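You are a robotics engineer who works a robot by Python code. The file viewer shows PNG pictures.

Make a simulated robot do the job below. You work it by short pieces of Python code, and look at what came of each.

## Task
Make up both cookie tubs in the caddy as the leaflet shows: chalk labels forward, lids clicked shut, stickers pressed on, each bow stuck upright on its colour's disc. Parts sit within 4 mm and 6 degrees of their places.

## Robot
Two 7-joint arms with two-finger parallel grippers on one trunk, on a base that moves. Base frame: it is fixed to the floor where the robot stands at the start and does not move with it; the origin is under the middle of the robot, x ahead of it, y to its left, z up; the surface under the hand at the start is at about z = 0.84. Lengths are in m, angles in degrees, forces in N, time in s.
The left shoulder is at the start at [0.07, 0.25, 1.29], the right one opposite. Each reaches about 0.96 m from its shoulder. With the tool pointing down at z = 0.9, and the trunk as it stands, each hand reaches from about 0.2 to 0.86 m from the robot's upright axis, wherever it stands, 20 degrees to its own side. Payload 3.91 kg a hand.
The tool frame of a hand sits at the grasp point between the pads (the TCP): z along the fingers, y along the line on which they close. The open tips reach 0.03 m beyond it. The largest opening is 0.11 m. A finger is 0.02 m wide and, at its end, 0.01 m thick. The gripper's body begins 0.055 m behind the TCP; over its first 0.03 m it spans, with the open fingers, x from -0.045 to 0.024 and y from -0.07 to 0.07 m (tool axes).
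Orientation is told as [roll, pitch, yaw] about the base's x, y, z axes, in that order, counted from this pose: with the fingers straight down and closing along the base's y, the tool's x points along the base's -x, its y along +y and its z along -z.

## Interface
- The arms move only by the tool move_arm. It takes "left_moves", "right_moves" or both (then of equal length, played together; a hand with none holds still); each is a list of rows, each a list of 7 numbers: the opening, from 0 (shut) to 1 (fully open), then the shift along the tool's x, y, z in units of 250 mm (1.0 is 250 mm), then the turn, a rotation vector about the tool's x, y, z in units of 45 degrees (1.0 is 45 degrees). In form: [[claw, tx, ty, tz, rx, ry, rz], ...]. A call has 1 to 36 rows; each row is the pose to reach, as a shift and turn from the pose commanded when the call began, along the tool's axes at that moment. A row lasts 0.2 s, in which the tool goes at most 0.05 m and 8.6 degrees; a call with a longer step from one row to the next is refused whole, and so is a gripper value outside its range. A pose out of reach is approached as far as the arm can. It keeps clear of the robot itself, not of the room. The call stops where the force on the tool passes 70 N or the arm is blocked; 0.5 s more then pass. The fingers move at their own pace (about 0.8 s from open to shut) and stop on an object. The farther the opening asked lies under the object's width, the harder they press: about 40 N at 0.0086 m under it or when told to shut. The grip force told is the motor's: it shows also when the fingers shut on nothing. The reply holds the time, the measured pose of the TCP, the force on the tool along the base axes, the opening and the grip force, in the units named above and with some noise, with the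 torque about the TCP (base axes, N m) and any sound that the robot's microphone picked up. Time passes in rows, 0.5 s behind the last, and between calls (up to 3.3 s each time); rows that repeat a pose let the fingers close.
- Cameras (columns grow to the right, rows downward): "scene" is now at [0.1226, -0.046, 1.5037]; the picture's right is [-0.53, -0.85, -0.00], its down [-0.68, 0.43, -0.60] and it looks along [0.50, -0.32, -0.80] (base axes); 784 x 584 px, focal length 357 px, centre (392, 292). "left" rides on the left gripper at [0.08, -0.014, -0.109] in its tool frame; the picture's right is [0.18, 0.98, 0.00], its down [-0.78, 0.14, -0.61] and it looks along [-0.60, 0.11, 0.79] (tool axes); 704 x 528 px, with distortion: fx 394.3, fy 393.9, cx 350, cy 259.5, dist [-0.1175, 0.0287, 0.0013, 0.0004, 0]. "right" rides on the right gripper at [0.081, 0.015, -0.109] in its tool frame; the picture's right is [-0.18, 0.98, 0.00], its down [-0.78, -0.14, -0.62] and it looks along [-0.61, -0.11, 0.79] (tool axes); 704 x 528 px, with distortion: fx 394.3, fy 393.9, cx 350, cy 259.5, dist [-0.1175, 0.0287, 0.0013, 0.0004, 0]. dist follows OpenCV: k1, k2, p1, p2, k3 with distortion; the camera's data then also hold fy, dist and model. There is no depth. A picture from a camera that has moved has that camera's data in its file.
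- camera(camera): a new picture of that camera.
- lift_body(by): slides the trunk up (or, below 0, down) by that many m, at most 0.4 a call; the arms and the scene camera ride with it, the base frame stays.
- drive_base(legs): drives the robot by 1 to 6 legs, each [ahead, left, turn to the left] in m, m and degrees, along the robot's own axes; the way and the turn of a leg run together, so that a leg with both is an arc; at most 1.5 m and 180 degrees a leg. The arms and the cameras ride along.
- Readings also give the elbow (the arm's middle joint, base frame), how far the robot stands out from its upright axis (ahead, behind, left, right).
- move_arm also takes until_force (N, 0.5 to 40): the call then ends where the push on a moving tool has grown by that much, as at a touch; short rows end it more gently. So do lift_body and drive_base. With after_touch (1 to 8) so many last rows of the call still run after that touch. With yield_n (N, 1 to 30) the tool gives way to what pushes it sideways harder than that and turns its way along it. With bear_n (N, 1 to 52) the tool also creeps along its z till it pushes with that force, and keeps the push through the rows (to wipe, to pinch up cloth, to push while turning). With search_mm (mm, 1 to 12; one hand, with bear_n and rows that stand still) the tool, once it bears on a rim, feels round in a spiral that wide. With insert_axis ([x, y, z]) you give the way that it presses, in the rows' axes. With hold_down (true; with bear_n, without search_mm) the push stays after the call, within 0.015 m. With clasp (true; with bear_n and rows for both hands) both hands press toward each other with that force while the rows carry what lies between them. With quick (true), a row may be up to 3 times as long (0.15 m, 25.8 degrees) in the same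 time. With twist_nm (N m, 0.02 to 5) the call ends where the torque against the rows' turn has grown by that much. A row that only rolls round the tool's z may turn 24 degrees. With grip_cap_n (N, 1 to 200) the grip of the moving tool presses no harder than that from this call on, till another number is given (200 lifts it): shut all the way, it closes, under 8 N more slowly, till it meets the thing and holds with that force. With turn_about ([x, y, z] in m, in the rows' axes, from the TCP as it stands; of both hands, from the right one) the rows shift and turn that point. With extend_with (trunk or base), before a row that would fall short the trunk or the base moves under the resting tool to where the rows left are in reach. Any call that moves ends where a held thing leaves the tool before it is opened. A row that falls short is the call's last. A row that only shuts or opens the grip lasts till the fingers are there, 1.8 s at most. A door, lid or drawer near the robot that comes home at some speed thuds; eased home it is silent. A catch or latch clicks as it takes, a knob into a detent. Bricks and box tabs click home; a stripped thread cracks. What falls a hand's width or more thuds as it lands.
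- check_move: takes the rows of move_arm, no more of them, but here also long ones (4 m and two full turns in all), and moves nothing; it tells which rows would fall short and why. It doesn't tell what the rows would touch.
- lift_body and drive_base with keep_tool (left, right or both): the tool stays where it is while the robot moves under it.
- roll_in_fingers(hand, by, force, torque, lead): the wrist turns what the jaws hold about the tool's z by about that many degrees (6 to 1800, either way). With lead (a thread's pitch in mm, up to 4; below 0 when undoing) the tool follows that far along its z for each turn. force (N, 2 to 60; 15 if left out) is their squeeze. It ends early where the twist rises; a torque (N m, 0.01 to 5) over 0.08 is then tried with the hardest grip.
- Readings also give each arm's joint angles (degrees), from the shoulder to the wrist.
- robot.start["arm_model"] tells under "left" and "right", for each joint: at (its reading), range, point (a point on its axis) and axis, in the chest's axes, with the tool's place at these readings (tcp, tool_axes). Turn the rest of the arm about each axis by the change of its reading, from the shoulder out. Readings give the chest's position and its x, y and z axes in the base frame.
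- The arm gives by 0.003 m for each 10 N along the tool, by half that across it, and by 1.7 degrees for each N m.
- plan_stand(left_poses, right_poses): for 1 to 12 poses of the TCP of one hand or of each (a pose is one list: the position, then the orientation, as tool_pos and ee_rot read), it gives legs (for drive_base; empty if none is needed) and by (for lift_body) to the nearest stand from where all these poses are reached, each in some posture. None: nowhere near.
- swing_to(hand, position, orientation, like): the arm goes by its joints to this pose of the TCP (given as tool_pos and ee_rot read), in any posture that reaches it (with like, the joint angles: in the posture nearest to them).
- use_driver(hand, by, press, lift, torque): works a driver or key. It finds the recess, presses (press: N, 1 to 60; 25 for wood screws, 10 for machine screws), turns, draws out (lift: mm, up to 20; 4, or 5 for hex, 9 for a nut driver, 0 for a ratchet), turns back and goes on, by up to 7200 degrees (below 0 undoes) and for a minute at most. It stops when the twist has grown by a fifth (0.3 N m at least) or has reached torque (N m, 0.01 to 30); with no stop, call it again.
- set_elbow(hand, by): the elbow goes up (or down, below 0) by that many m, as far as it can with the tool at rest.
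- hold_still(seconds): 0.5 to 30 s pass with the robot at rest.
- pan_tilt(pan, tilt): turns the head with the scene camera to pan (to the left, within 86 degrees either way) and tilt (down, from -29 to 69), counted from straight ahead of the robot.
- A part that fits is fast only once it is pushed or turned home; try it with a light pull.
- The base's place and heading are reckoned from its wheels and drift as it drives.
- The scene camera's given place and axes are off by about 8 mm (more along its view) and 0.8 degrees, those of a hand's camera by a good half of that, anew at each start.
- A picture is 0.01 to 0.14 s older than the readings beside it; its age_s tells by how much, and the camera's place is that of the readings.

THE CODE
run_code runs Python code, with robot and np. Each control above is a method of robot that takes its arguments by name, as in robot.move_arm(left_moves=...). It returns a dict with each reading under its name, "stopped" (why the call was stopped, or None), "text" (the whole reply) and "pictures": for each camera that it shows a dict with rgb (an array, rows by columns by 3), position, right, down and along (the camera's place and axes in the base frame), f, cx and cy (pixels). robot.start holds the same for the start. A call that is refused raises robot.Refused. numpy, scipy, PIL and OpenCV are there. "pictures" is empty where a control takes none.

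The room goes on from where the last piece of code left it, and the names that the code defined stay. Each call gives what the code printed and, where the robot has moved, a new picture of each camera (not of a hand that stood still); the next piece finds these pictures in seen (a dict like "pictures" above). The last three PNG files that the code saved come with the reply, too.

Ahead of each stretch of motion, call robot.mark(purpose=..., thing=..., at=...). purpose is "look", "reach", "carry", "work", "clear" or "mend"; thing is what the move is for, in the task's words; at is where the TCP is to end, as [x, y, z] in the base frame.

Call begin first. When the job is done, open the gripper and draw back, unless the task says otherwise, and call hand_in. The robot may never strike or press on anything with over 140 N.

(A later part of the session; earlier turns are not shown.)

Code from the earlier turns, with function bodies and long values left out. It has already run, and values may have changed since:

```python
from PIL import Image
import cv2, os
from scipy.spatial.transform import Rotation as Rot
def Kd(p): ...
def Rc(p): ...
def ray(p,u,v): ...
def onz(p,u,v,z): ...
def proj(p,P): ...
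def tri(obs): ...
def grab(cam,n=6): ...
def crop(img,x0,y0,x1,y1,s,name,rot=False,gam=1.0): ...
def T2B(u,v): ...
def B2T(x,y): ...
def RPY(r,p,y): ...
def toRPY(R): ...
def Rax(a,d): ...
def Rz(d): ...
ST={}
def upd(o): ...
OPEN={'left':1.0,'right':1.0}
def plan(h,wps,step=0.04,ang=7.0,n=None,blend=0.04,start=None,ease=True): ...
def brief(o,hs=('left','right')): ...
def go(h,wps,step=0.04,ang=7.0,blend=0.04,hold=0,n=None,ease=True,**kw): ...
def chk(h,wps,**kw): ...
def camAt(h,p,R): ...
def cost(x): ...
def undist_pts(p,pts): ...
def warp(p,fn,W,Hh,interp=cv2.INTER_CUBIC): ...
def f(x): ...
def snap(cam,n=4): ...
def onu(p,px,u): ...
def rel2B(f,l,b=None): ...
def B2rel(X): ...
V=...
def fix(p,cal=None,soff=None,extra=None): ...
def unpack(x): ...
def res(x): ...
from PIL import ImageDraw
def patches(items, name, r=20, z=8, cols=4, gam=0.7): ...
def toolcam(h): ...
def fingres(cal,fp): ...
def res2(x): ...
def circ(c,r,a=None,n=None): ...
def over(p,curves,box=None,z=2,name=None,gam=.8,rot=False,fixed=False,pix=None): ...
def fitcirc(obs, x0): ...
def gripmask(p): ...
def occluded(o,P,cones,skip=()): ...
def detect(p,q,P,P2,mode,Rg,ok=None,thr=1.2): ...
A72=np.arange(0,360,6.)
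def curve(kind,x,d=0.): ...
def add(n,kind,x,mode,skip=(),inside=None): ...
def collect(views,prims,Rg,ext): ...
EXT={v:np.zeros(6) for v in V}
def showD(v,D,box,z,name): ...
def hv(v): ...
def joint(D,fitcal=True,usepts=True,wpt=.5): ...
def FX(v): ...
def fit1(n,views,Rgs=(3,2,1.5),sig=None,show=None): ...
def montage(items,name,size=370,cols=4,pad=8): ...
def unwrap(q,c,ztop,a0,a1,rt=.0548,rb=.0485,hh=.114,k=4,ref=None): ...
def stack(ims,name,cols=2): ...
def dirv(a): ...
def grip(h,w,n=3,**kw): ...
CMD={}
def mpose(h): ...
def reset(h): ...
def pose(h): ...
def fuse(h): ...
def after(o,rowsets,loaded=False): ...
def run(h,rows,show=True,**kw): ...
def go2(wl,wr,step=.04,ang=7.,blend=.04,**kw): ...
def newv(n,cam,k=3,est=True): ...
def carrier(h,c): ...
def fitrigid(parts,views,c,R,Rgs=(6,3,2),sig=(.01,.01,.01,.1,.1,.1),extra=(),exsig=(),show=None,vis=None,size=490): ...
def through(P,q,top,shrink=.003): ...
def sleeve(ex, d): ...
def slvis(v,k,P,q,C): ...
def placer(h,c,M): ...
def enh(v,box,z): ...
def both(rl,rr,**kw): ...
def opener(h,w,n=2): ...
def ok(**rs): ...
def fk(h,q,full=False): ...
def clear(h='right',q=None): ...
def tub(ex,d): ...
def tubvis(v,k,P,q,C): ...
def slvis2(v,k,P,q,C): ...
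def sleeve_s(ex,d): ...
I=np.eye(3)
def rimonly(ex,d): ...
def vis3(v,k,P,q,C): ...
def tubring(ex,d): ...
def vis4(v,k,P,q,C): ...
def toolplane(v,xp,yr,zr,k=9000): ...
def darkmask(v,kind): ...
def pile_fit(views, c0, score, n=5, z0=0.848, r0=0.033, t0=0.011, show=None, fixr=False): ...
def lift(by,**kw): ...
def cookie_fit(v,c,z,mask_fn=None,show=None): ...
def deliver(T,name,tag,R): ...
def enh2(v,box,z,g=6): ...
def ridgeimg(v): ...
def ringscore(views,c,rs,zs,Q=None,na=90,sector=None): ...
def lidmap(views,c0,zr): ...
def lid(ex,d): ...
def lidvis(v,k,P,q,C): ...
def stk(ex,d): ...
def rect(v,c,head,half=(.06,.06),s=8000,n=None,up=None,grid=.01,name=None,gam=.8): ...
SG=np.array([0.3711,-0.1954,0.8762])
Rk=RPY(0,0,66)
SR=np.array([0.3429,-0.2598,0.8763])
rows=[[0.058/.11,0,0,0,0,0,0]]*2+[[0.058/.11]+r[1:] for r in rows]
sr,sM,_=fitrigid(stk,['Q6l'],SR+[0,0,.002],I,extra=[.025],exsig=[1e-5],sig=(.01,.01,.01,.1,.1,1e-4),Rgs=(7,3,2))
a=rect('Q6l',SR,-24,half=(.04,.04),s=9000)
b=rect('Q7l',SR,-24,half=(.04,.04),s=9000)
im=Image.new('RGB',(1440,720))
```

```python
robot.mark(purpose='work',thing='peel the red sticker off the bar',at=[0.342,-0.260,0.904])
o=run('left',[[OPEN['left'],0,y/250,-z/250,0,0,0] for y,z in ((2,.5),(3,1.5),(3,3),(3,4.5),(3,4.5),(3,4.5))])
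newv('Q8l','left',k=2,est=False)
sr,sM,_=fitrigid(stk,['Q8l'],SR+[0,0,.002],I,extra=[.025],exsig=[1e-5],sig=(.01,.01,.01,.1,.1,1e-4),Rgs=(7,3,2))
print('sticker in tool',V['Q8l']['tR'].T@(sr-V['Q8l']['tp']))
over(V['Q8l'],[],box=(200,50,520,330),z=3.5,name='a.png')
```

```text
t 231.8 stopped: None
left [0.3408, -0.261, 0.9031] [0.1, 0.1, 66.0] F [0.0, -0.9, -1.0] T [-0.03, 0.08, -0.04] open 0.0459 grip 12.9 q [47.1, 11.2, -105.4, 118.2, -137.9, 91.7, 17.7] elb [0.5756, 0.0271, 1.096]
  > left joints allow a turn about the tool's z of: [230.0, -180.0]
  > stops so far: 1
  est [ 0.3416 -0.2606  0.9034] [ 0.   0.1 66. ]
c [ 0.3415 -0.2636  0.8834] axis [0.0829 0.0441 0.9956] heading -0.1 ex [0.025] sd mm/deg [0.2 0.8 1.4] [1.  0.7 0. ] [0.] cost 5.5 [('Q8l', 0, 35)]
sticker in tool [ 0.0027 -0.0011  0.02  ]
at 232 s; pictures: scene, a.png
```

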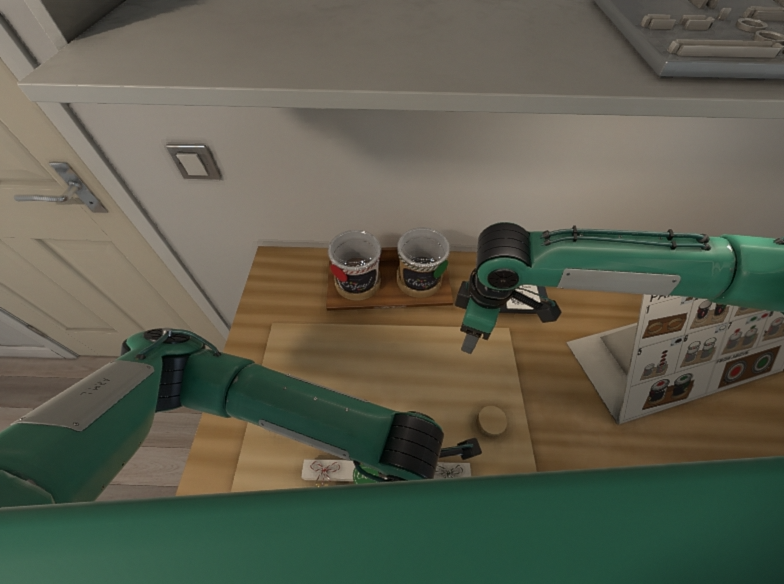

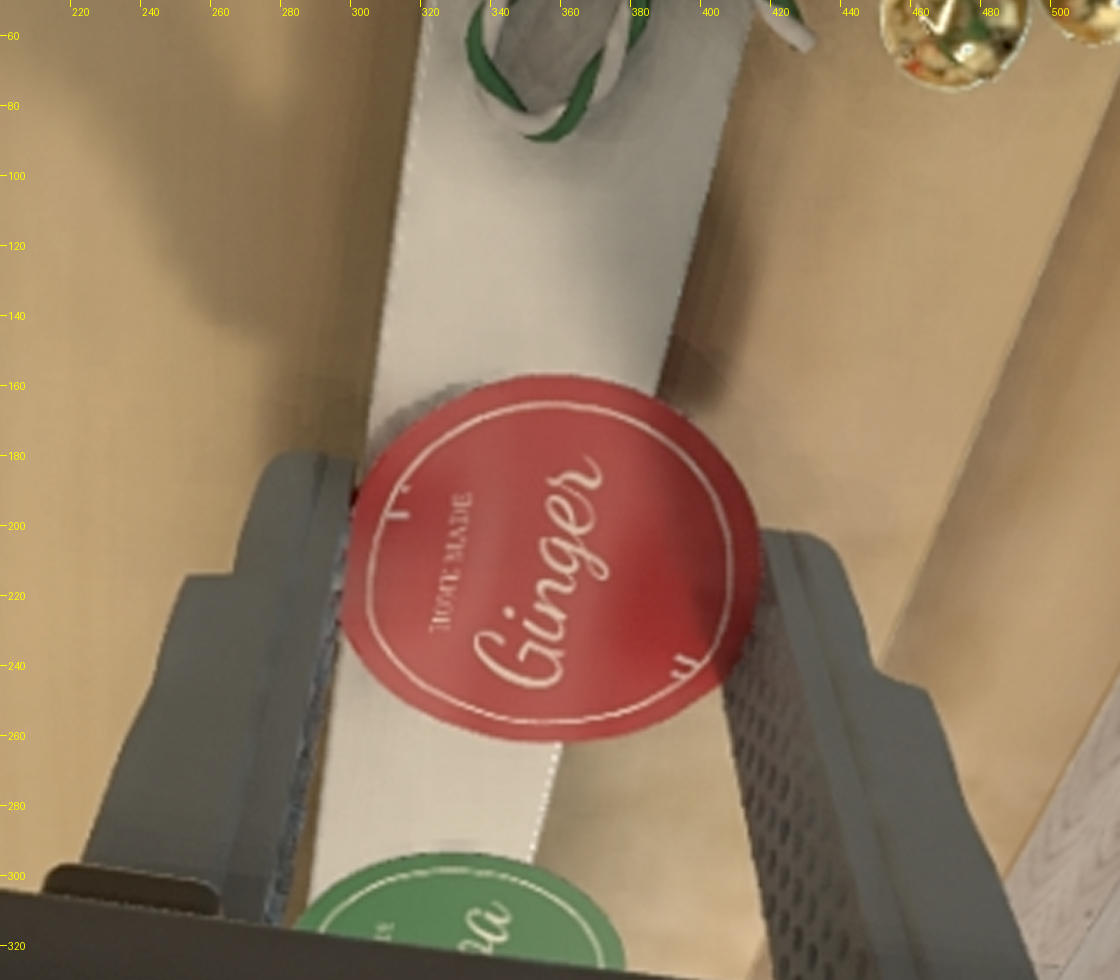

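```python
robot.mark(purpose='carry',thing='red sticker',at=[0.7945,-0.332,1.022])
pl_=CMD['left'][0]
o=go('left',[(pl_+[0.002,0,0.025],None,None)],step=0.008)
newv('Q9l','left',k=3)
def stk2(ex,d): return [(circ([0,0,0],.025,A72+d),'edge'),(circ([0,0,0],ex[0],A72+d),(1,.8))]
def stkvis(v,k,P,q,C):
    y=(P-V[v]['tp'])@V[v]['tR'][:,1]
    return np.abs(y-y.mean())<(0.021 if k==0 else 0.017)
_,_,ex_=fitrigid(stk2,['Q1l'],SR,I,extra=[.0215],exsig=[1e-2],sig=(.01,.01,.01,.002,.002,1e-4),Rgs=(3,2)); RI=float(ex_[0])
def stkfit(v,c,show=None,M=I,st=.2):
    c,M,_=fitrigid(stk2,[v],c,M,extra=[RI],exsig=[1e-5],sig=(.01,.01,.01,st,st,1e-4),Rgs=(6,3,2),vis=stkvis,show=show,size=700)
    print('  in tool',V[v]['tR'].T@(c-V[v]['tp']),'normal in tool',V[v]['tR'].T@M[:,2]); return c,M
for v in ('Q6l','Q8l'): stkfit(v,V[v]['tp']-[0,0,.023])
sr,sM=stkfit('Q9l',CMD['left'][0]-[0,0,.023],'a.png')
```

```text
(pose reset; off by [-0.0017  0.0013 -0.0132] 0.1 )
t 233.0 stopped: stopped in row 4 (left hand): the held thing left the tool; the commanded pose is now the measured one
left [0.3419, -0.2593, 0.9152] [0.0, 0.0, 66.1] F [-0.2, 1.0, -0.9] T [0.03, -0.03, -0.01] open 0.0426 grip 0.1 q [47.8, 11.1, -104.6, 119.7, -136.9, 93.1, 18.3] elb [0.5775, 0.0264, 1.101]
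  > left joints allow a turn about the tool's z of: [230.0, -180.0]
  > stops so far: 1
  > stopped in row 4 (left hand): the held thing left the tool; the commanded pose is now the measured one
  est [ 0.3419 -0.2593  0.9152] [ 0.   0.  66.1]
c [ 0.3429 -0.2598  0.8768] axis [ 0.0002 -0.0002  1.    ] heading 0.0 ex [0.0215] sd mm/deg [0.1 0.2 0.3] [0.1 0.1 0. ] [0.1] cost 1.8 [('Q1l', 0, 60), ('Q1l', 1, 60)]
c [ 0.3415 -0.2598  0.8761] axis [-0.0046 -0.0056  1.    ] heading -0.0 ex [0.0215] sd mm/deg [0.1 0.5 0.9] [0.7 0.6 0. ] [0.] cost 1.5 [('Q6l', 0, 37), ('Q6l', 1, 34)]
  in tool [-0.0005  0.0007  0.0229] normal in tool [ 0.0088  0.0015 -1.    ]
c [ 0.3414 -0.2634  0.883 ] axis [0.0776 0.0394 0.9962] heading -0.1 ex [0.0215] sd mm/deg [0.1 0.6 1. ] [0.8 0.6 0. ] [0.] cost 9.6 [('Q8l', 0, 37), ('Q8l', 1, 30)]
  in tool [ 0.0025 -0.0009  0.0204] normal in tool [-0.0657 -0.0548 -0.9963]
c [ 0.3407 -0.2649  0.9027] axis [0.0144 0.1622 0.9866] heading -0.1 ex [0.0215] sd mm/deg [0.2 0.9 1.5] [1. 1. 0.] [0.] cost 19.1 [('Q9l', 0, 17), ('Q9l', 1, 5)]
  in tool [ 0.0056 -0.0011  0.0125] normal in tool [-0.1542  0.0525 -0.9866]
at 233 s; pictures: scene, left, a.png
```

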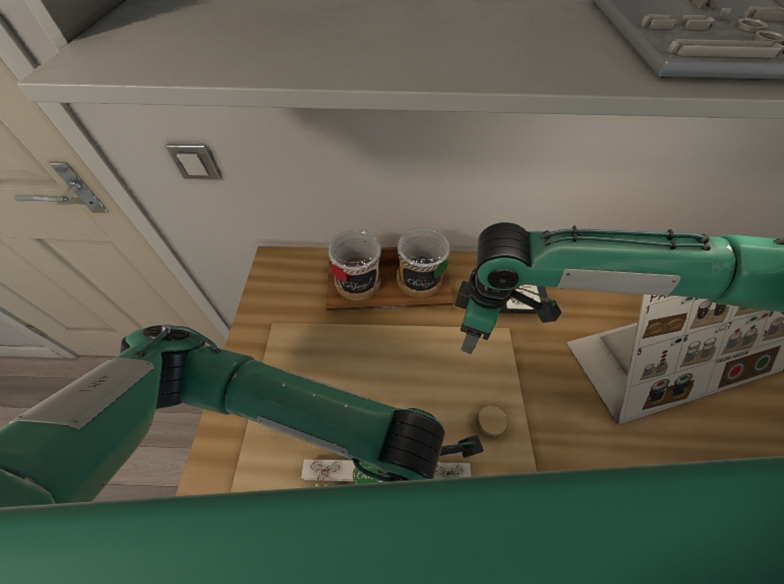

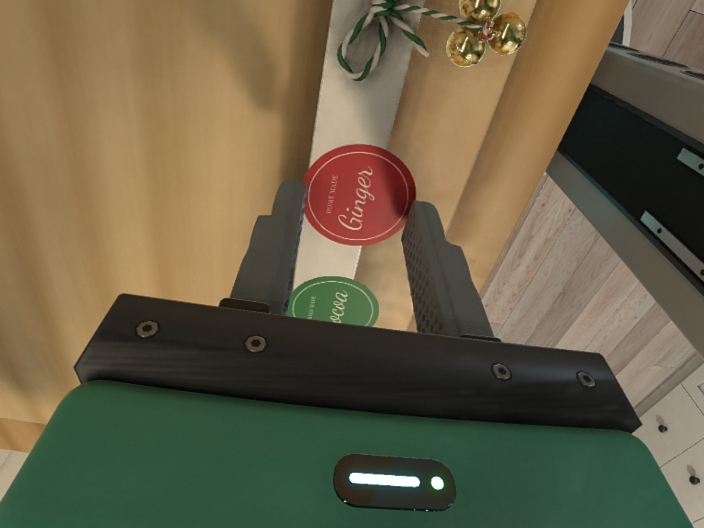

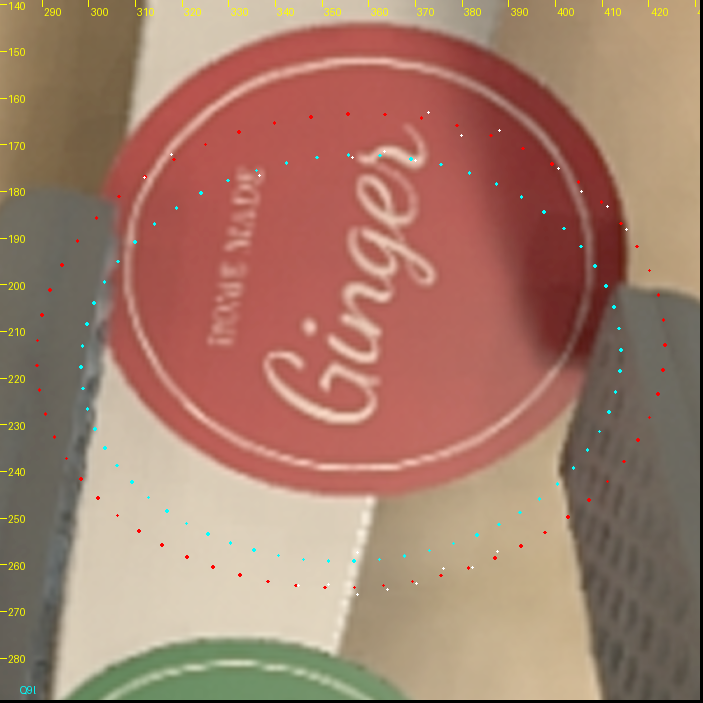

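```python
def stkvis(v,k,P,q,C):
    y=(P-V[v]['tp'])@V[v]['tR'][:,1]
    return np.abs(y-y.mean())<(0.021 if k==0 else 0.017)
for v in ('Q0l','Q2l','Q9l'):
    a,_=stkfit(v,SR,st=.003)
    b,_,_=fitrigid(stk2,[v],SG+[0,0,a[2]-SG[2]],I,extra=[RI],exsig=[1e-5],sig=(.01,.01,1e-5,.002,.002,1e-4),Rgs=(5,3,2))
    print(v,'DIFF',(a-b).round(4))
ims=[rect(v,SR,-24,half=(.035,.035),s=7500) for v in ('Q2l','Q8l','Q9l')]
im=Image.new('RGB',(525*3,525)); [im.paste(a,(525*i,0)) for i,a in enumerate(ims)]; im.save('a.png')
```

```text
c [ 0.3427 -0.2593  0.8764] axis [ 0.0001 -0.0002  1.    ] heading 0.0 ex [0.0215] sd mm/deg [0.1 0.2 0.4] [0.2 0.2 0. ] [0.] cost 0.7 [('Q0l', 0, 38), ('Q0l', 1, 34)]
  in tool [-0.0022  0.0002  0.0635] normal in tool [ 0.0002  0.0003 -1.    ]
c [ 0.3711 -0.1952  0.8764] axis [-0.0001 -0.0004  1.    ] heading -0.0 ex [0.0215] sd mm/deg [0.1 0.1 0. ] [0.1 0.1 0. ] [0.] cost 1.6 [('Q0l', 0, 60), ('Q0l', 1, 60)]
Q0l DIFF [-0.0284 -0.0641 -0.    ]
c [ 0.3428 -0.26    0.8759] axis [-0.     -0.0002  1.    ] heading -0.0 ex [0.0215] sd mm/deg [0.1 0.2 0.3] [0.2 0.2 0. ] [0.] cost 1.2 [('Q2l', 0, 38), ('Q2l', 1, 34)]
  in tool [0.0011 0.0006 0.0397] normal in tool [ 0.0002  0.0017 -1.    ]
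c [ 0.3713 -0.1961  0.8759] axis [-0.0001 -0.0001  1.    ] heading -0.0 ex [0.0215] sd mm/deg [0.1 0.1 0. ] [0.1 0.1 0. ] [0.] cost 2.1 [('Q2l', 0, 29), ('Q2l', 1, 34)]
Q2l DIFF [-0.0285 -0.0639  0.    ]
c [ 0.3408 -0.2595  0.877 ] axis [ 0.0001 -0.0002  1.    ] heading 0.0 ex [0.0215] sd mm/deg [0.1 0.2 0.3] [0.2 0.2 0. ] [0.] cost 0.8 [('Q9l', 0, 37), ('Q9l', 1, 34)]
  in tool [0.0007 0.0009 0.0382] normal in tool [ 0.0002 -0.0002 -1.    ]
c [ 0.3693 -0.1956  0.877 ] axis [-0.0002 -0.0001  1.    ] heading -0.0 ex [0.0215] sd mm/deg [0.1 0.1 0. ] [0.1 0.1 0. ] [0.] cost 1.6 [('Q9l', 0, 26), ('Q9l', 1, 32)]
Q9l DIFF [-0.0285 -0.0639  0.    ]
at 233 s; pictures: a.png
```

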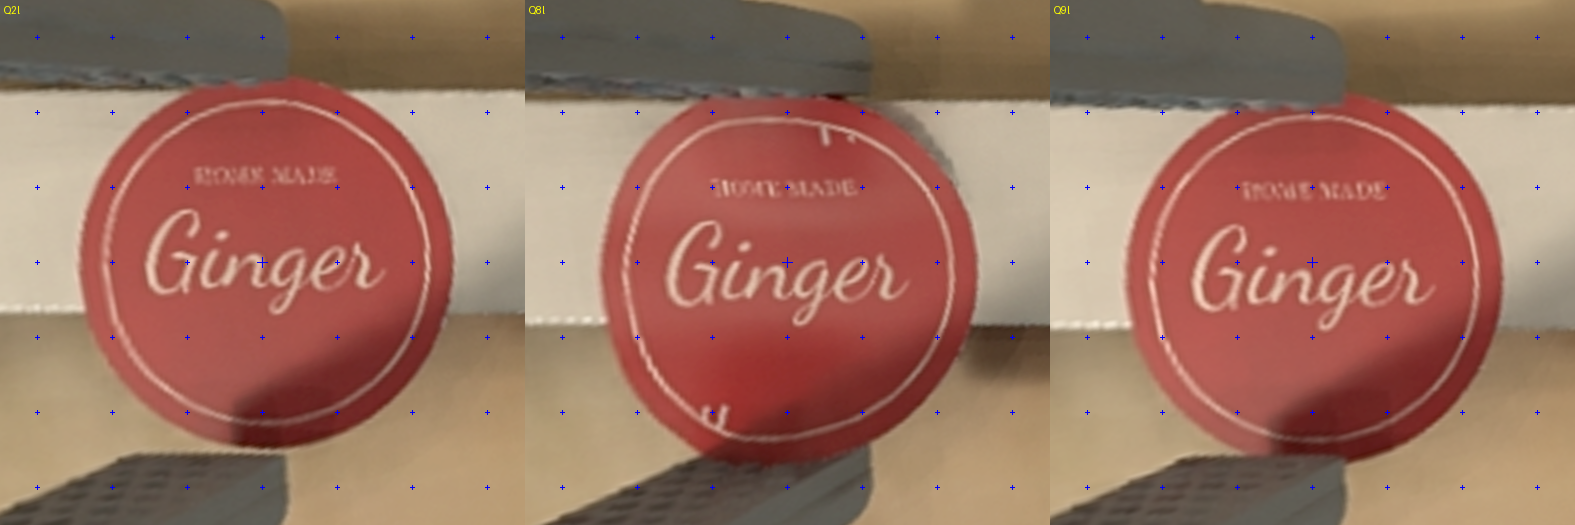

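```python
robot.mark(purpose='mend',thing='grip the red sticker deeper',at=[float(SR[0]),float(SR[1]),0.891])
o=run('left',[[0.058/.11,0,0,0,0,0,0]]*2); reset('left')
S0=np.array([0.3425,-0.2600])
o=go('left',[([*S0,0.905],Rk,0.058),([*S0,0.8905],Rk,0.058)],step=0.007,blend=.002)
def rd(tag,n=1):
    v=newv('T_','left',k=n,est=False); V[tag]=V['T_']; EXT[tag]=np.zeros(6)
    import io,contextlib
    with contextlib.redirect_stdout(io.StringIO()):
        c,M=stkfit(tag,[*SR[:2],0.877],st=.03)
        g,_,_=fitrigid(stk2,[tag],SG,I,extra=[RI],exsig=[1e-5],sig=(.01,.01,1e-4,.002,.002,1e-4),Rgs=(6,3,2))
    print('   ',tag,'in tool',(V[tag]['tR'].T@(c-V[tag]['tp'])).round(4),'c',c.round(4),'n',M[:,2].round(3))
rd('R0')
o=grip('left',0.043,n=5,grip_cap_n=16); rd('R1')
```

```text
t 233.7 stopped: None
left [0.342, -0.2592, 0.9156] [0.1, 0.0, 66.1] F [0.3, -0.3, -0.7] T [0.02, -0.01, -0.04] open 0.0577 grip 0.2 q [47.8, 11.1, -104.6, 119.7, -136.8, 93.2, 18.3] elb [0.5775, 0.0264, 1.101]
  > left joints allow a turn about the tool's z of: [230.0, -180.0]
  > stops so far: 1
  est [ 0.3419 -0.2592  0.9154] [ 0.   0.  66.1]
t 235.4 stopped: None
left [0.3432, -0.2609, 0.8892] [0.1, 0.0, 66.1] F [0.1, -0.4, -0.1] T [-0.01, 0.03, 0.01] open 0.0577 grip 0.1 q [46.6, 11.3, -106.1, 116.6, -138.8, 90.3, 17.0] elb [0.5735, 0.0317, 1.0944]
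  > left joints allow a turn about the tool's z of: [230.0, -180.0]
  > stops so far: 1
  est [ 0.3428 -0.2605  0.8899] [ 0.1  0.  66. ]
    R0 in tool [0.0006 0.003  0.0127] c [ 0.3398 -0.2598  0.8771] n [-0.003 -0.003  1.   ]
t 237.1 stopped: None
left [0.3435, -0.2594, 0.8907] [0.0, 0.1, 66.1] F [-1.7, 3.1, 1.8] T [0.02, -0.02, 0.06] open 0.0482 grip 15.8 q [46.6, 11.4, -106.2, 116.7, -138.9, 90.3, 17.2] elb [0.5735, 0.0317, 1.0944]
  > left joints allow a turn about the tool's z of: [230.0, -180.0]
  > stops so far: 1
  est [ 0.3428 -0.2605  0.8899] [ 0.1  0.  66. ]
    R1 in tool [-0.0004  0.001   0.0133] c [ 0.342  -0.2597  0.8765] n [-0.003 -0.004  1.   ]
at 237 s; pictures: scene, left
```

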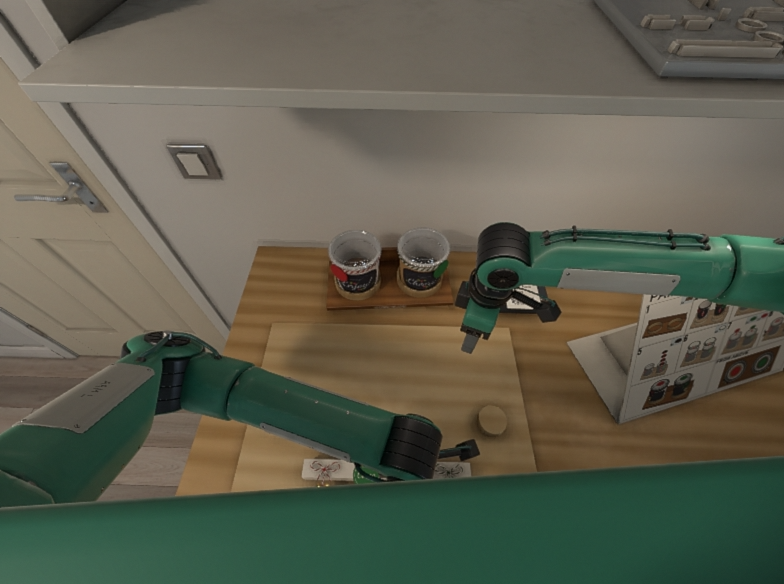

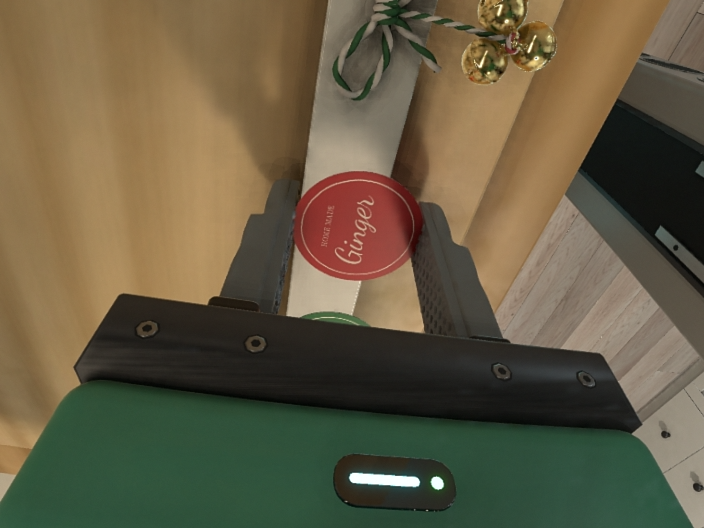

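```python
robot.mark(purpose='work',thing='peel the red sticker off the bar',at=[0.342,-0.260,0.896])
for i in range(3):
    o=run('left',[[OPEN['left'],0,0,-1.5/250,0,0,0]]*3,show=False)
    print(ST['left_tool_pos'],ST['left_force'],ST['left_opening'],ST['left_grasp_force'],o['stopped'],[l for l in o['text'].split('\n') if 'heard' in l]); rd('R%d'%(i+2))
    if o['stopped']: break
ims=[over(V[v],[],box=(270,130,440,300),z=2.5) for v in ('R1','R2','R3','R4') if v in V]
im=Image.new('RGB',(425*4,425)); [im.paste(a,(425*i,0)) for i,a in enumerate(ims)]; im.save('a.png')
```

```text
[0.3421, -0.26, 0.892] [-0.6, 3.8, 3.5] 0.0477 14.8 None []
    R2 in tool [-0.0007  0.0006  0.0139] c [ 0.3425 -0.2596  0.8774] n [-0.004 -0.008  1.   ]
[0.3423, -0.2599, 0.8956] [-1.0, 5.0, 7.1] 0.0464 13.0 None []
    R3 in tool [-0.0005  0.0014  0.0171] c [ 0.3418 -0.2594  0.8757] n [-0.004 -0.007  1.   ]
[0.3423, -0.2599, 0.896] [-3.1, 0.9, 3.1] 0.0464 12.6 None []
    R4 in tool [-0.0003  0.0013  0.0181] c [ 0.3417 -0.2596  0.8762] n [-0.002 -0.001  1.   ]
at 239 s; pictures: scene, left, a.png
```

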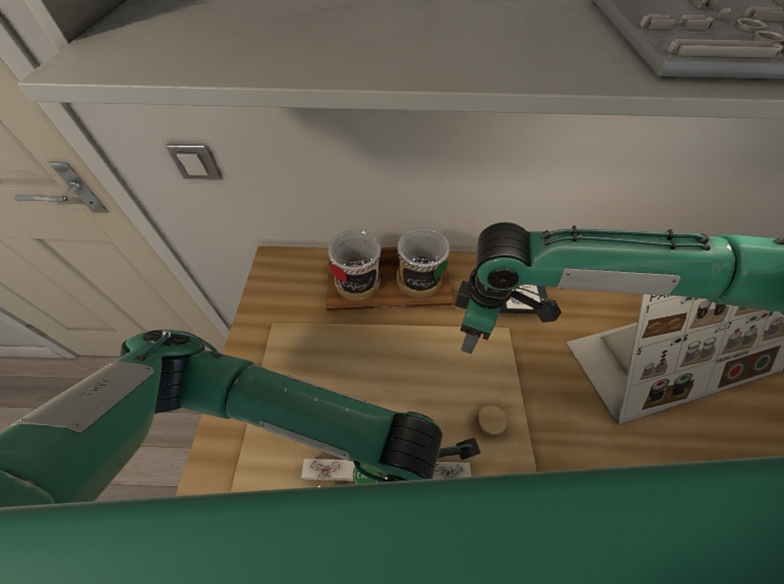

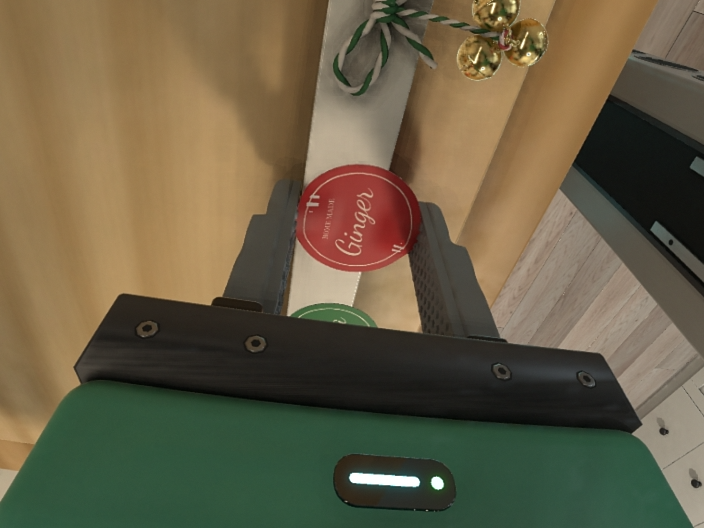

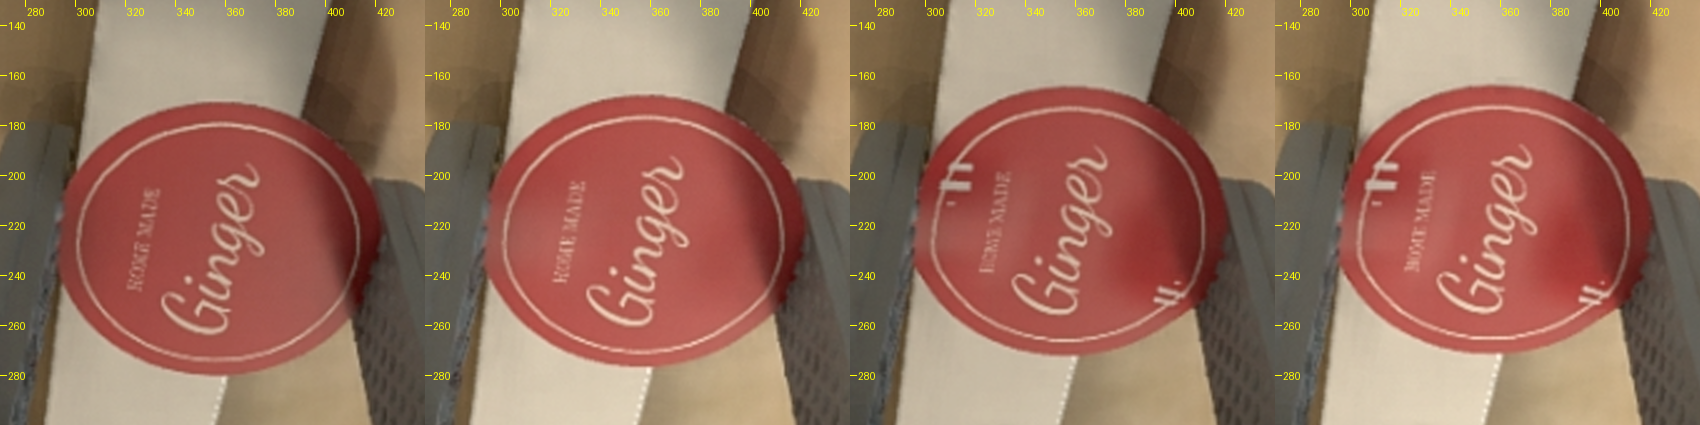

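```python
for i in range(3):
    o=run('left',[[OPEN['left'],0,0,-1.5/250,0,0,0]]*3,show=False)
    print(ST['left_tool_pos'],ST['left_force'],ST['left_opening'],ST['left_grasp_force'],o['stopped'],[l for l in o['text'].split('\n') if 'heard' in l]); rd('R%d'%(i+5))
    if o['stopped']: break
ims=[over(V[v],[],box=(270,130,440,300),z=2.5) for v in ('R4','R5','R6','R7') if v in V]
im=Image.new('RGB',(425*4,425)); [im.paste(a,(425*i,0)) for i,a in enumerate(ims)]; im.save('a.png')
```

```text
[0.3423, -0.2599, 0.8961] [-2.3, 1.7, 2.6] 0.0466 12.4 None []
    R5 in tool [0.0001 0.0011 0.0187] c [ 0.3418 -0.2601  0.8771] n [-0.003  0.002  1.   ]
[0.3421, -0.26, 0.8961] [-1.7, 2.1, 1.5] 0.046 11.6 None []
    R6 in tool [0.0011 0.0014 0.0187] c [ 0.3408 -0.2608  0.8782] n [0.006 0.012 1.   ]
[0.3416, -0.2585, 0.8982] [-1.5, 2.6, -1.5] 0.0462 11.0 None []
    R7 in tool [0.0013 0.0003 0.0216] c [ 0.3415 -0.2609  0.8768] n [-0.017  0.     1.   ]
at 242 s; pictures: scene, a.png
```

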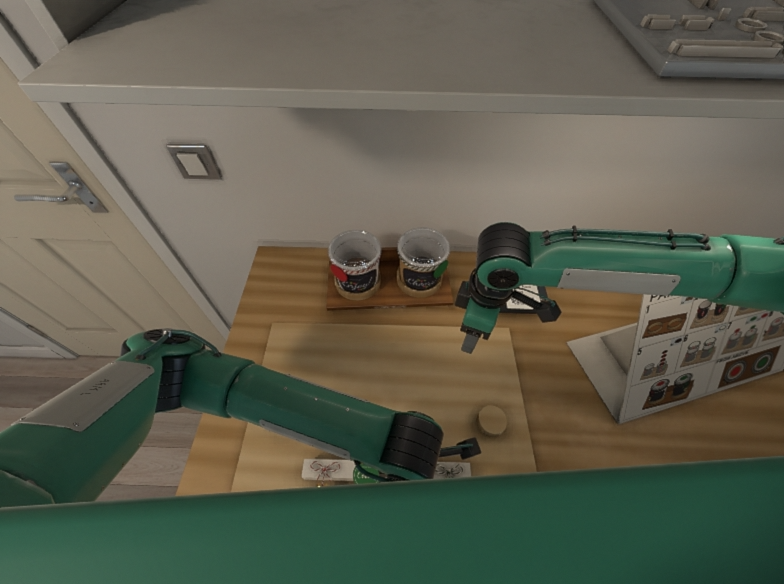

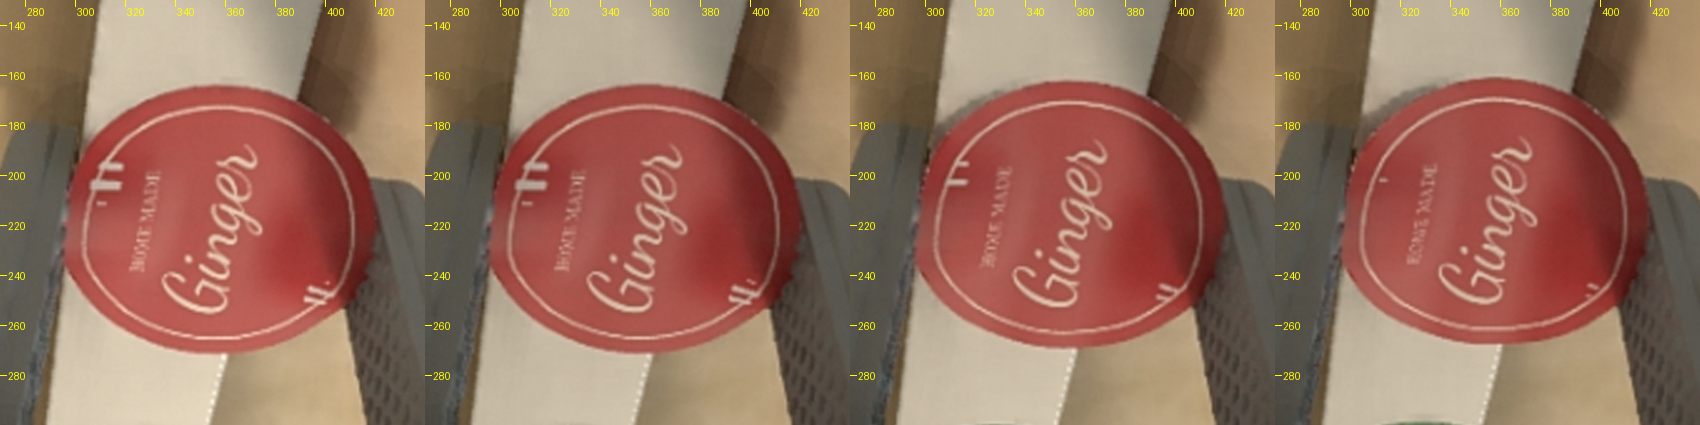

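```python
for i in range(3):
    o=run('left',[[OPEN['left'],0,0,-1.2/250,0,0,0]]*3,show=False)
    print(ST['left_tool_pos'],ST['left_force'],ST['left_opening'],ST['left_grasp_force'],o['stopped'],[l for l in o['text'].split('\n') if 'heard' in l]); rd('R%d'%(i+8))
    if o['stopped']: break
ims=[over(V[v],[],box=(270,130,440,300),z=2.5) for v in ('R7','R8','R9','R10') if v in V]
im=Image.new('RGB',(425*4,425)); [im.paste(a,(425*i,0)) for i,a in enumerate(ims)]; im.save('a.png')
```

```text
[0.3421, -0.2588, 0.8997] [-1.4, 1.9, 0.4] 0.0456 9.5 None []
    R8 in tool [-0.0012  0.0001  0.0261] c [ 0.3426 -0.2584  0.8735] n [-0.072 -0.013  0.997]
[0.343, -0.2596, 0.9011] [-1.3, 2.2, 0.5] 0.0451 7.4 None []
    R9 in tool [-0.0012  0.0008  0.0278] c [ 0.3422 -0.2581  0.8731] n [-0.055 -0.014  0.998]
[0.343, -0.2616, 0.902] [0.4, 0.3, 0.2] 0.0434 0.4 None []
    R10 in tool [0.0003 0.0011 0.0273] c [ 0.3414 -0.2598  0.8748] n [-0.021 -0.022  1.   ]
at 244 s; pictures: scene, left, a.png
```

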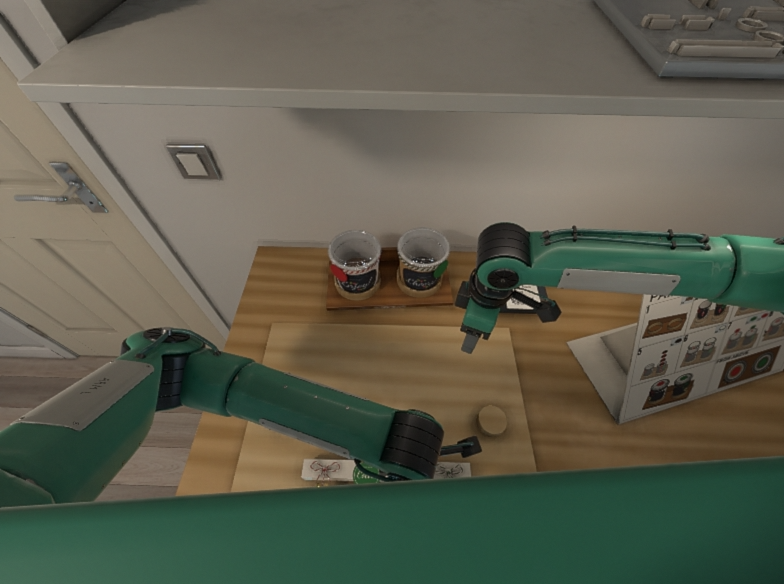

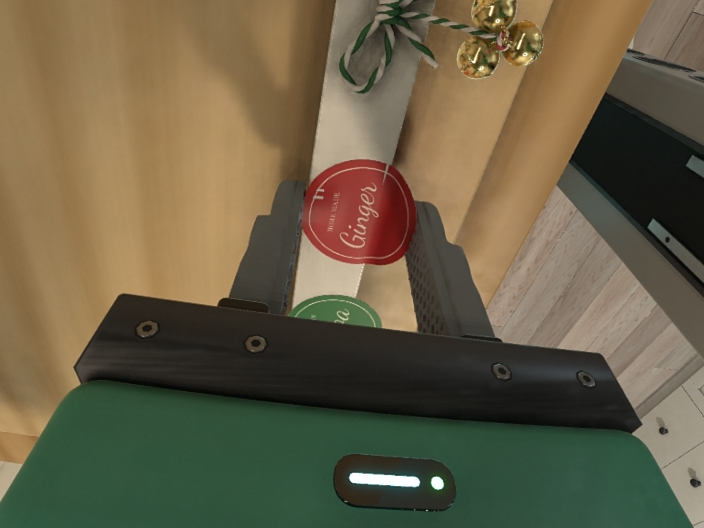

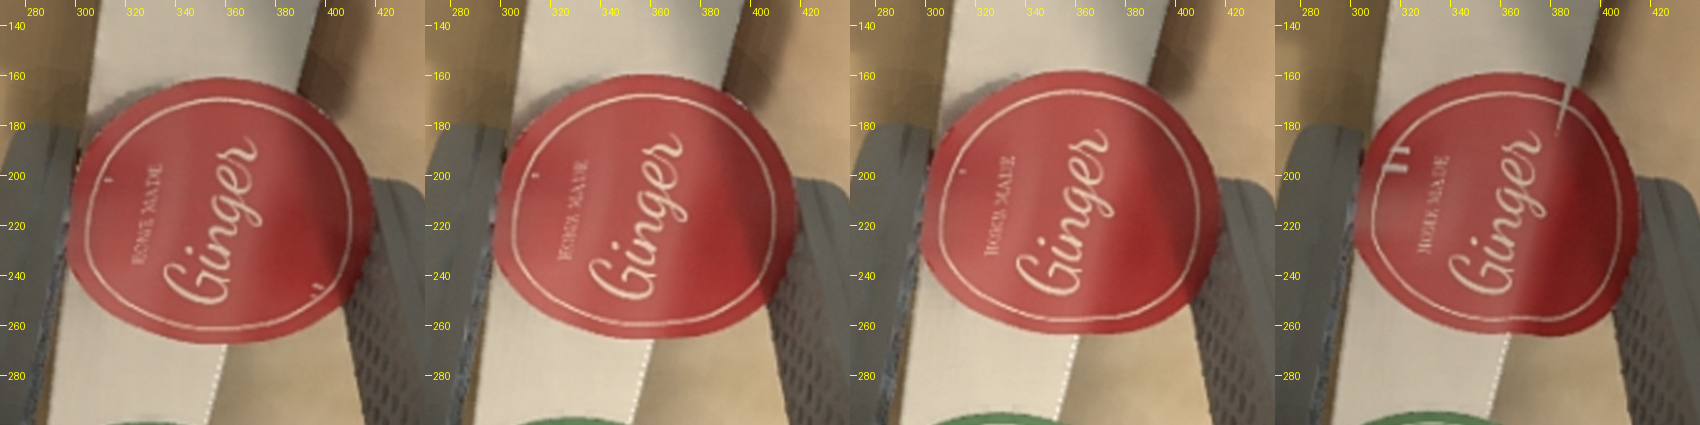

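```python
newv('R11','left',k=6,est=False)
over(V['R11'],[circ(SR,.025,A72)],box=(270,130,450,290),z=6.5,name='a.png')
s=newv('R11r','right',k=4)
over(s,[],box=(620,60,704,260),z=5,name='b.png')
```

```text
at 244 s; pictures: a.png, b.png
```

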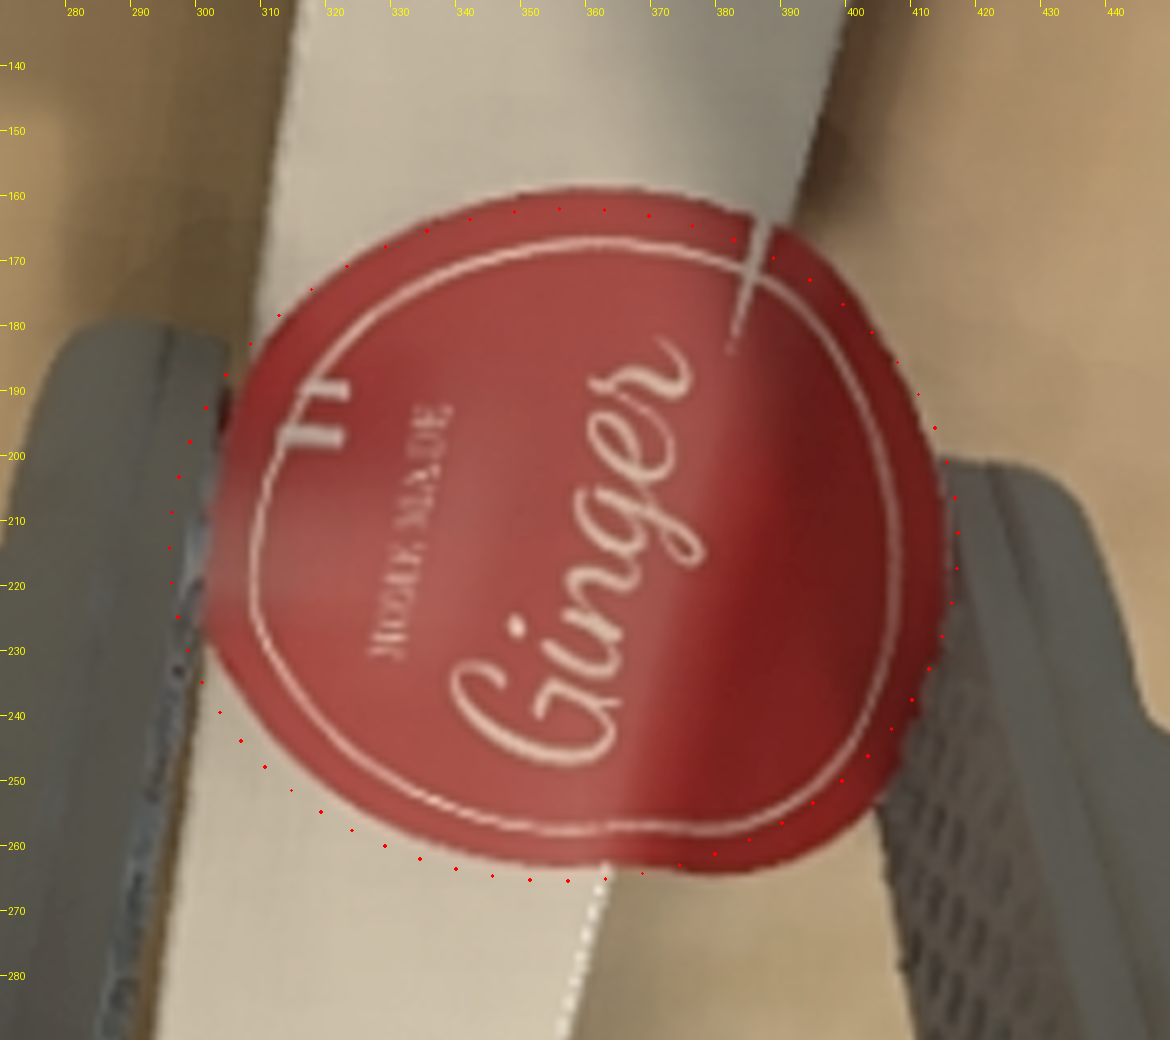

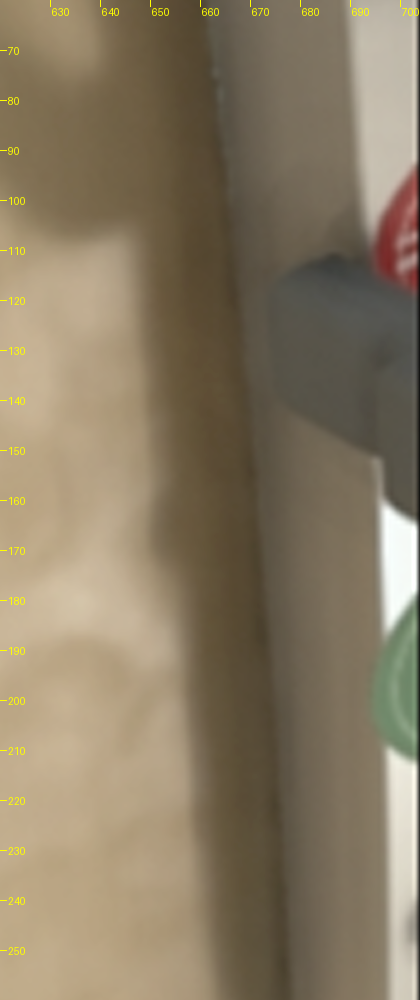

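```python
import matplotlib
matplotlib.use('Agg')
import matplotlib.pyplot as plt
def profile(v,c,col='r'):
    im=np.asarray(rect(v,c,-24,half=(.045,.04),s=5000,grid=0,gam=1)).astype(float)
    m=(im[...,0]>1.45*im[...,1])&(im[...,0]>1.5*im[...,2])&(np.abs(im[...,1]-im[...,2])<0.12*im[...,0]+4) if col=='r' else (im[...,1]>1.15*im[...,0])
    m=cv2.morphologyEx(m.astype(np.uint8),cv2.MORPH_CLOSE,np.ones((11,11),np.uint8)); n,l,st,_=cv2.connectedComponentsWithStats(m); m=l==(1+st[1:,4].argmax())
    q=FX(v); u=dirv(-24) if callable(dirv) else None; u=np.array([np.cos(np.radians(-24)),np.sin(np.radians(-24)),0]); r=np.cross(u,[0,0,1])
    cam=np.array([(q['position']-c)@r,(q['position']-c)@u,q['position'][2]-c[2]])
    out=[]
    for j in range(m.shape[0]):
        xs=np.where(m[j])[0]
        if len(xs)<40: continue
        x0=((xs[0]+xs[-1])/2-m.shape[1]/2)/5000; y=(m.shape[0]/2-j)/5000
        out.append((x0,y,len(xs)))
    return np.array(out),cam
try:
    fig,ax=plt.subplots(1,1,figsize=(11,6))
    for v in ('R1','R3','R5','R6','R7','R8','R9','R11'):
        o_,cam=profile(v,np.array([0.3425,-0.2600,0.8763]))
        t=(0-o_[:,0])/(cam[0]-o_[:,0]); h=t*cam[2]; y=o_[:,1]+t*(cam[1]-o_[:,1])
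        ax.plot(y*1000,h*1000,label=v)
    ax.legend(); ax.grid(); ax.set_aspect('equal'); fig.savefig('a.png')
except Exception as e:
    import traceback; traceback.print_exc()
```

```text
Traceback (most recent call last):
  File "code112", line 1, in <module>
    import matplotlib
ModuleNotFoundError: No module named 'matplotlib'
at 244 s; pictures: none, as the robot has not moved
```

```python
FW=np.array([np.cos(np.radians(-24)),np.sin(np.radians(-24)),0]); RT=np.cross(FW,[0,0,1])
def redmask(im,col='r'):
    im=im.astype(float)
    m=(im[...,0]>1.45*im[...,1])&(im[...,0]>1.5*im[...,2])&(np.abs(im[...,1]-im[...,2])<0.12*im[...,0]+4) if col=='r' else (im[...,1]>1.15*im[...,0])
    m=cv2.morphologyEx(m.astype(np.uint8),cv2.MORPH_CLOSE,np.ones((11,11),np.uint8)); n,l,st,_=cv2.connectedComponentsWithStats(m); return l==(1+st[1:,4].argmax())
def profile(v,c,col='r'):
    m=redmask(np.asarray(rect(v,c,-24,half=(.045,.04),s=5000,grid=0,gam=1)),col)
    q=FX(v); cam=np.array([(q['position']-c)@RT,(q['position']-c)@FW,q['position'][2]-c[2]])
    out=[]
    for j in range(m.shape[0]):
        xs=np.where(m[j])[0]
        if len(xs)<60: continue
        out.append((((xs[0]+xs[-1])/2-m.shape[1]/2)/5000,(m.shape[0]/2-j)/5000))
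    o_=np.array(out); t=(0-o_[:,0])/(cam[0]-o_[:,0]); return o_[:,1]+t*(cam[1]-o_[:,1]),t*cam[2]
vs=('R1','R3','R5','R6','R7','R8','R9','R11')
im=Image.new('RGB',(1400,1000),'white'); d=ImageDraw.Draw(im)
for k,v in enumerate(vs):
    y,h=profile(v,np.array([0.3425,-0.2600,0.8763])); ox,oy=350+700*(k%2),190+250*(k//2)
    for g in range(-5,16,5): d.line([ox-300,oy-g*11,ox+300,oy-g*11],fill='lightgray')
    for g in range(-25,26,5): d.line([ox+g*11,oy-165,ox+g*11,oy+55],fill='lightgray')
    d.line([ox-77,oy,ox+253,oy],fill='blue')
    d.line([(ox+a*11000,oy-b*11000) for a,b in zip(y,h)],fill='red',width=2); d.text((ox-300,oy-160),v+' z=%.4f'%V[v]['tp'][2],fill='black')
im.save('a.png')
```

```text
at 244 s; pictures: a.png
```

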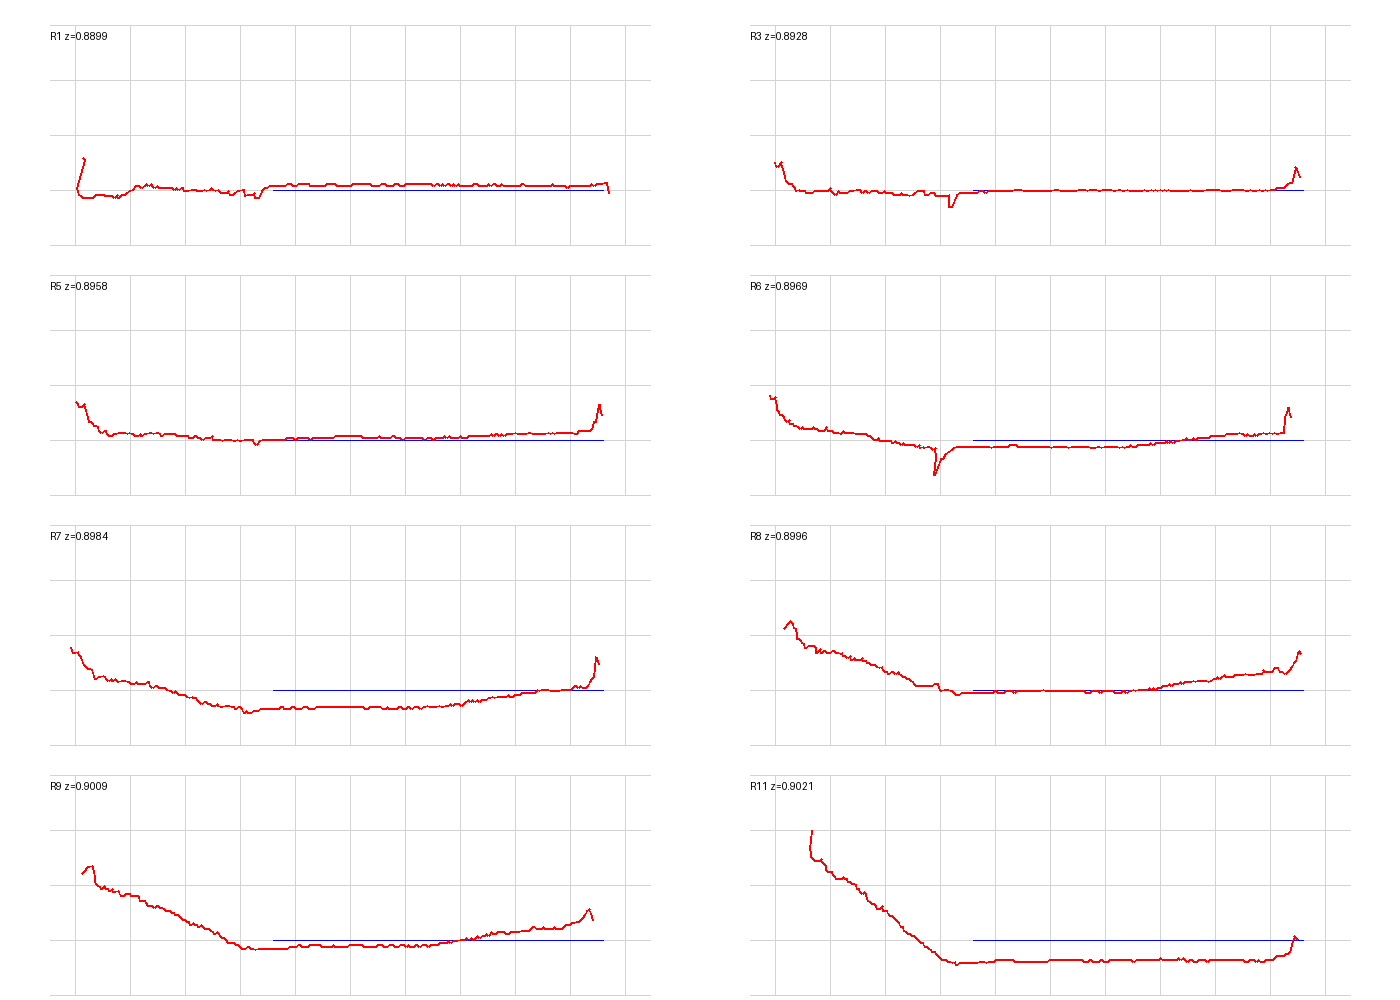

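```python
Z=np.array([0,0,1.])
def rotv(a,deg): return Rot.from_rotvec(np.array(a,float)/np.linalg.norm(a)*np.radians(deg)).as_matrix()
def fw(head): return np.array([np.cos(np.radians(head)),np.sin(np.radians(head)),0])
def tabpose(c,head,beta,s,g=None):
    """hand on the front flap of a flat sticker at c; tips s from the hinge"""
    f=fw(head); R=rotv(np.cross(f,Z),beta)@RPY(0,0,head+90)
    return (np.array(c)-0.00833*f-(s+0.03)*R[:,2],R,g)
print(CMD['left'][0],mpose('left')[0],robot.start.keys())
for beta in (0,10,20,25,30,40):
    w=tabpose(SR,-24,beta,.007); w2=tabpose([0.7945,-0.332,0.99],-19.6,30,.007)
    rows=plan('left',[(w[0],w[1],0),(w[0]+[0,0,0.06],w[1],0),(w2[0]+[-0.15,0.03,0.06],w2[1],0),(w2[0]+[0,0,0.04],w2[1],0),w2],step=.05,ang=8)
    print(beta,end=' '); ok(left=rows)
```

```text
[ 0.3426 -0.2601  0.9021] [ 0.343  -0.2616  0.902 ] dict_keys(['stopped', 'text', 'clock', 'left_tool_pos', 'left_ee_rot', 'left_force', 'left_torque', 'left_opening', 'left_grasp_force', 'left_joint angles', 'left_elbow', 'right_tool_pos', 'right_ee_rot', 'right_force', 'right_torque', 'right_opening', 'right_grasp_force', 'right_joint angles', 'right_elbow', 'trunk travel left (down, up)', 'robot x, y, heading', 'stands out', 'chest position', 'chest axes', 'head pan, tilt', 'pictures', 'arm_model'])
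0 {'left': 13} every row is in reach
10 {'left': 15} every row is in reach
20 {'left': 16} left hand would fall short: row 4, 5, 6, 7, 8, 9, 10, 11, 12, 13, 14, 15, 16 (row 4: the arm would meet the robot's body; short by 0.007 m and 0.0 degrees; another posture of the arm reaches the last pose; with extend_with the robot looks for a place from which the rows are in reach)
25 {'left': 17} left hand would fall short: row 5, 6, 7, 8, 9, 10, 11, 12, 13, 14, 15, 16, 17 (row 5: the arm would meet the robot's body; short by 0.01 m and 0.0 degrees; another posture of the arm reaches the last pose; with extend_with the robot looks for a place from which the rows are in reach)
30 {'left': 17} left hand would fall short: row 6, 7, 8, 9, 10, 11, 12, 13, 14, 15, 16, 17 (row 6: the arm would meet the robot's body; short by 0.02 m and 0.0 degrees; another posture of the arm reaches the last pose; with extend_with the robot looks for a place from which the rows are in reach)
40 {'left': 19} left hand would fall short: row 8, 9, 10, 11, 12, 13, 14, 15, 16, 17, 18, 19 (row 8: the arm would meet the robot's body; short by 0.02 m and 1.0 degrees; another posture of the arm reaches the last pose; with extend_with the robot looks for a place from which the rows are in reach)
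at 244 s; pictures: scene
```

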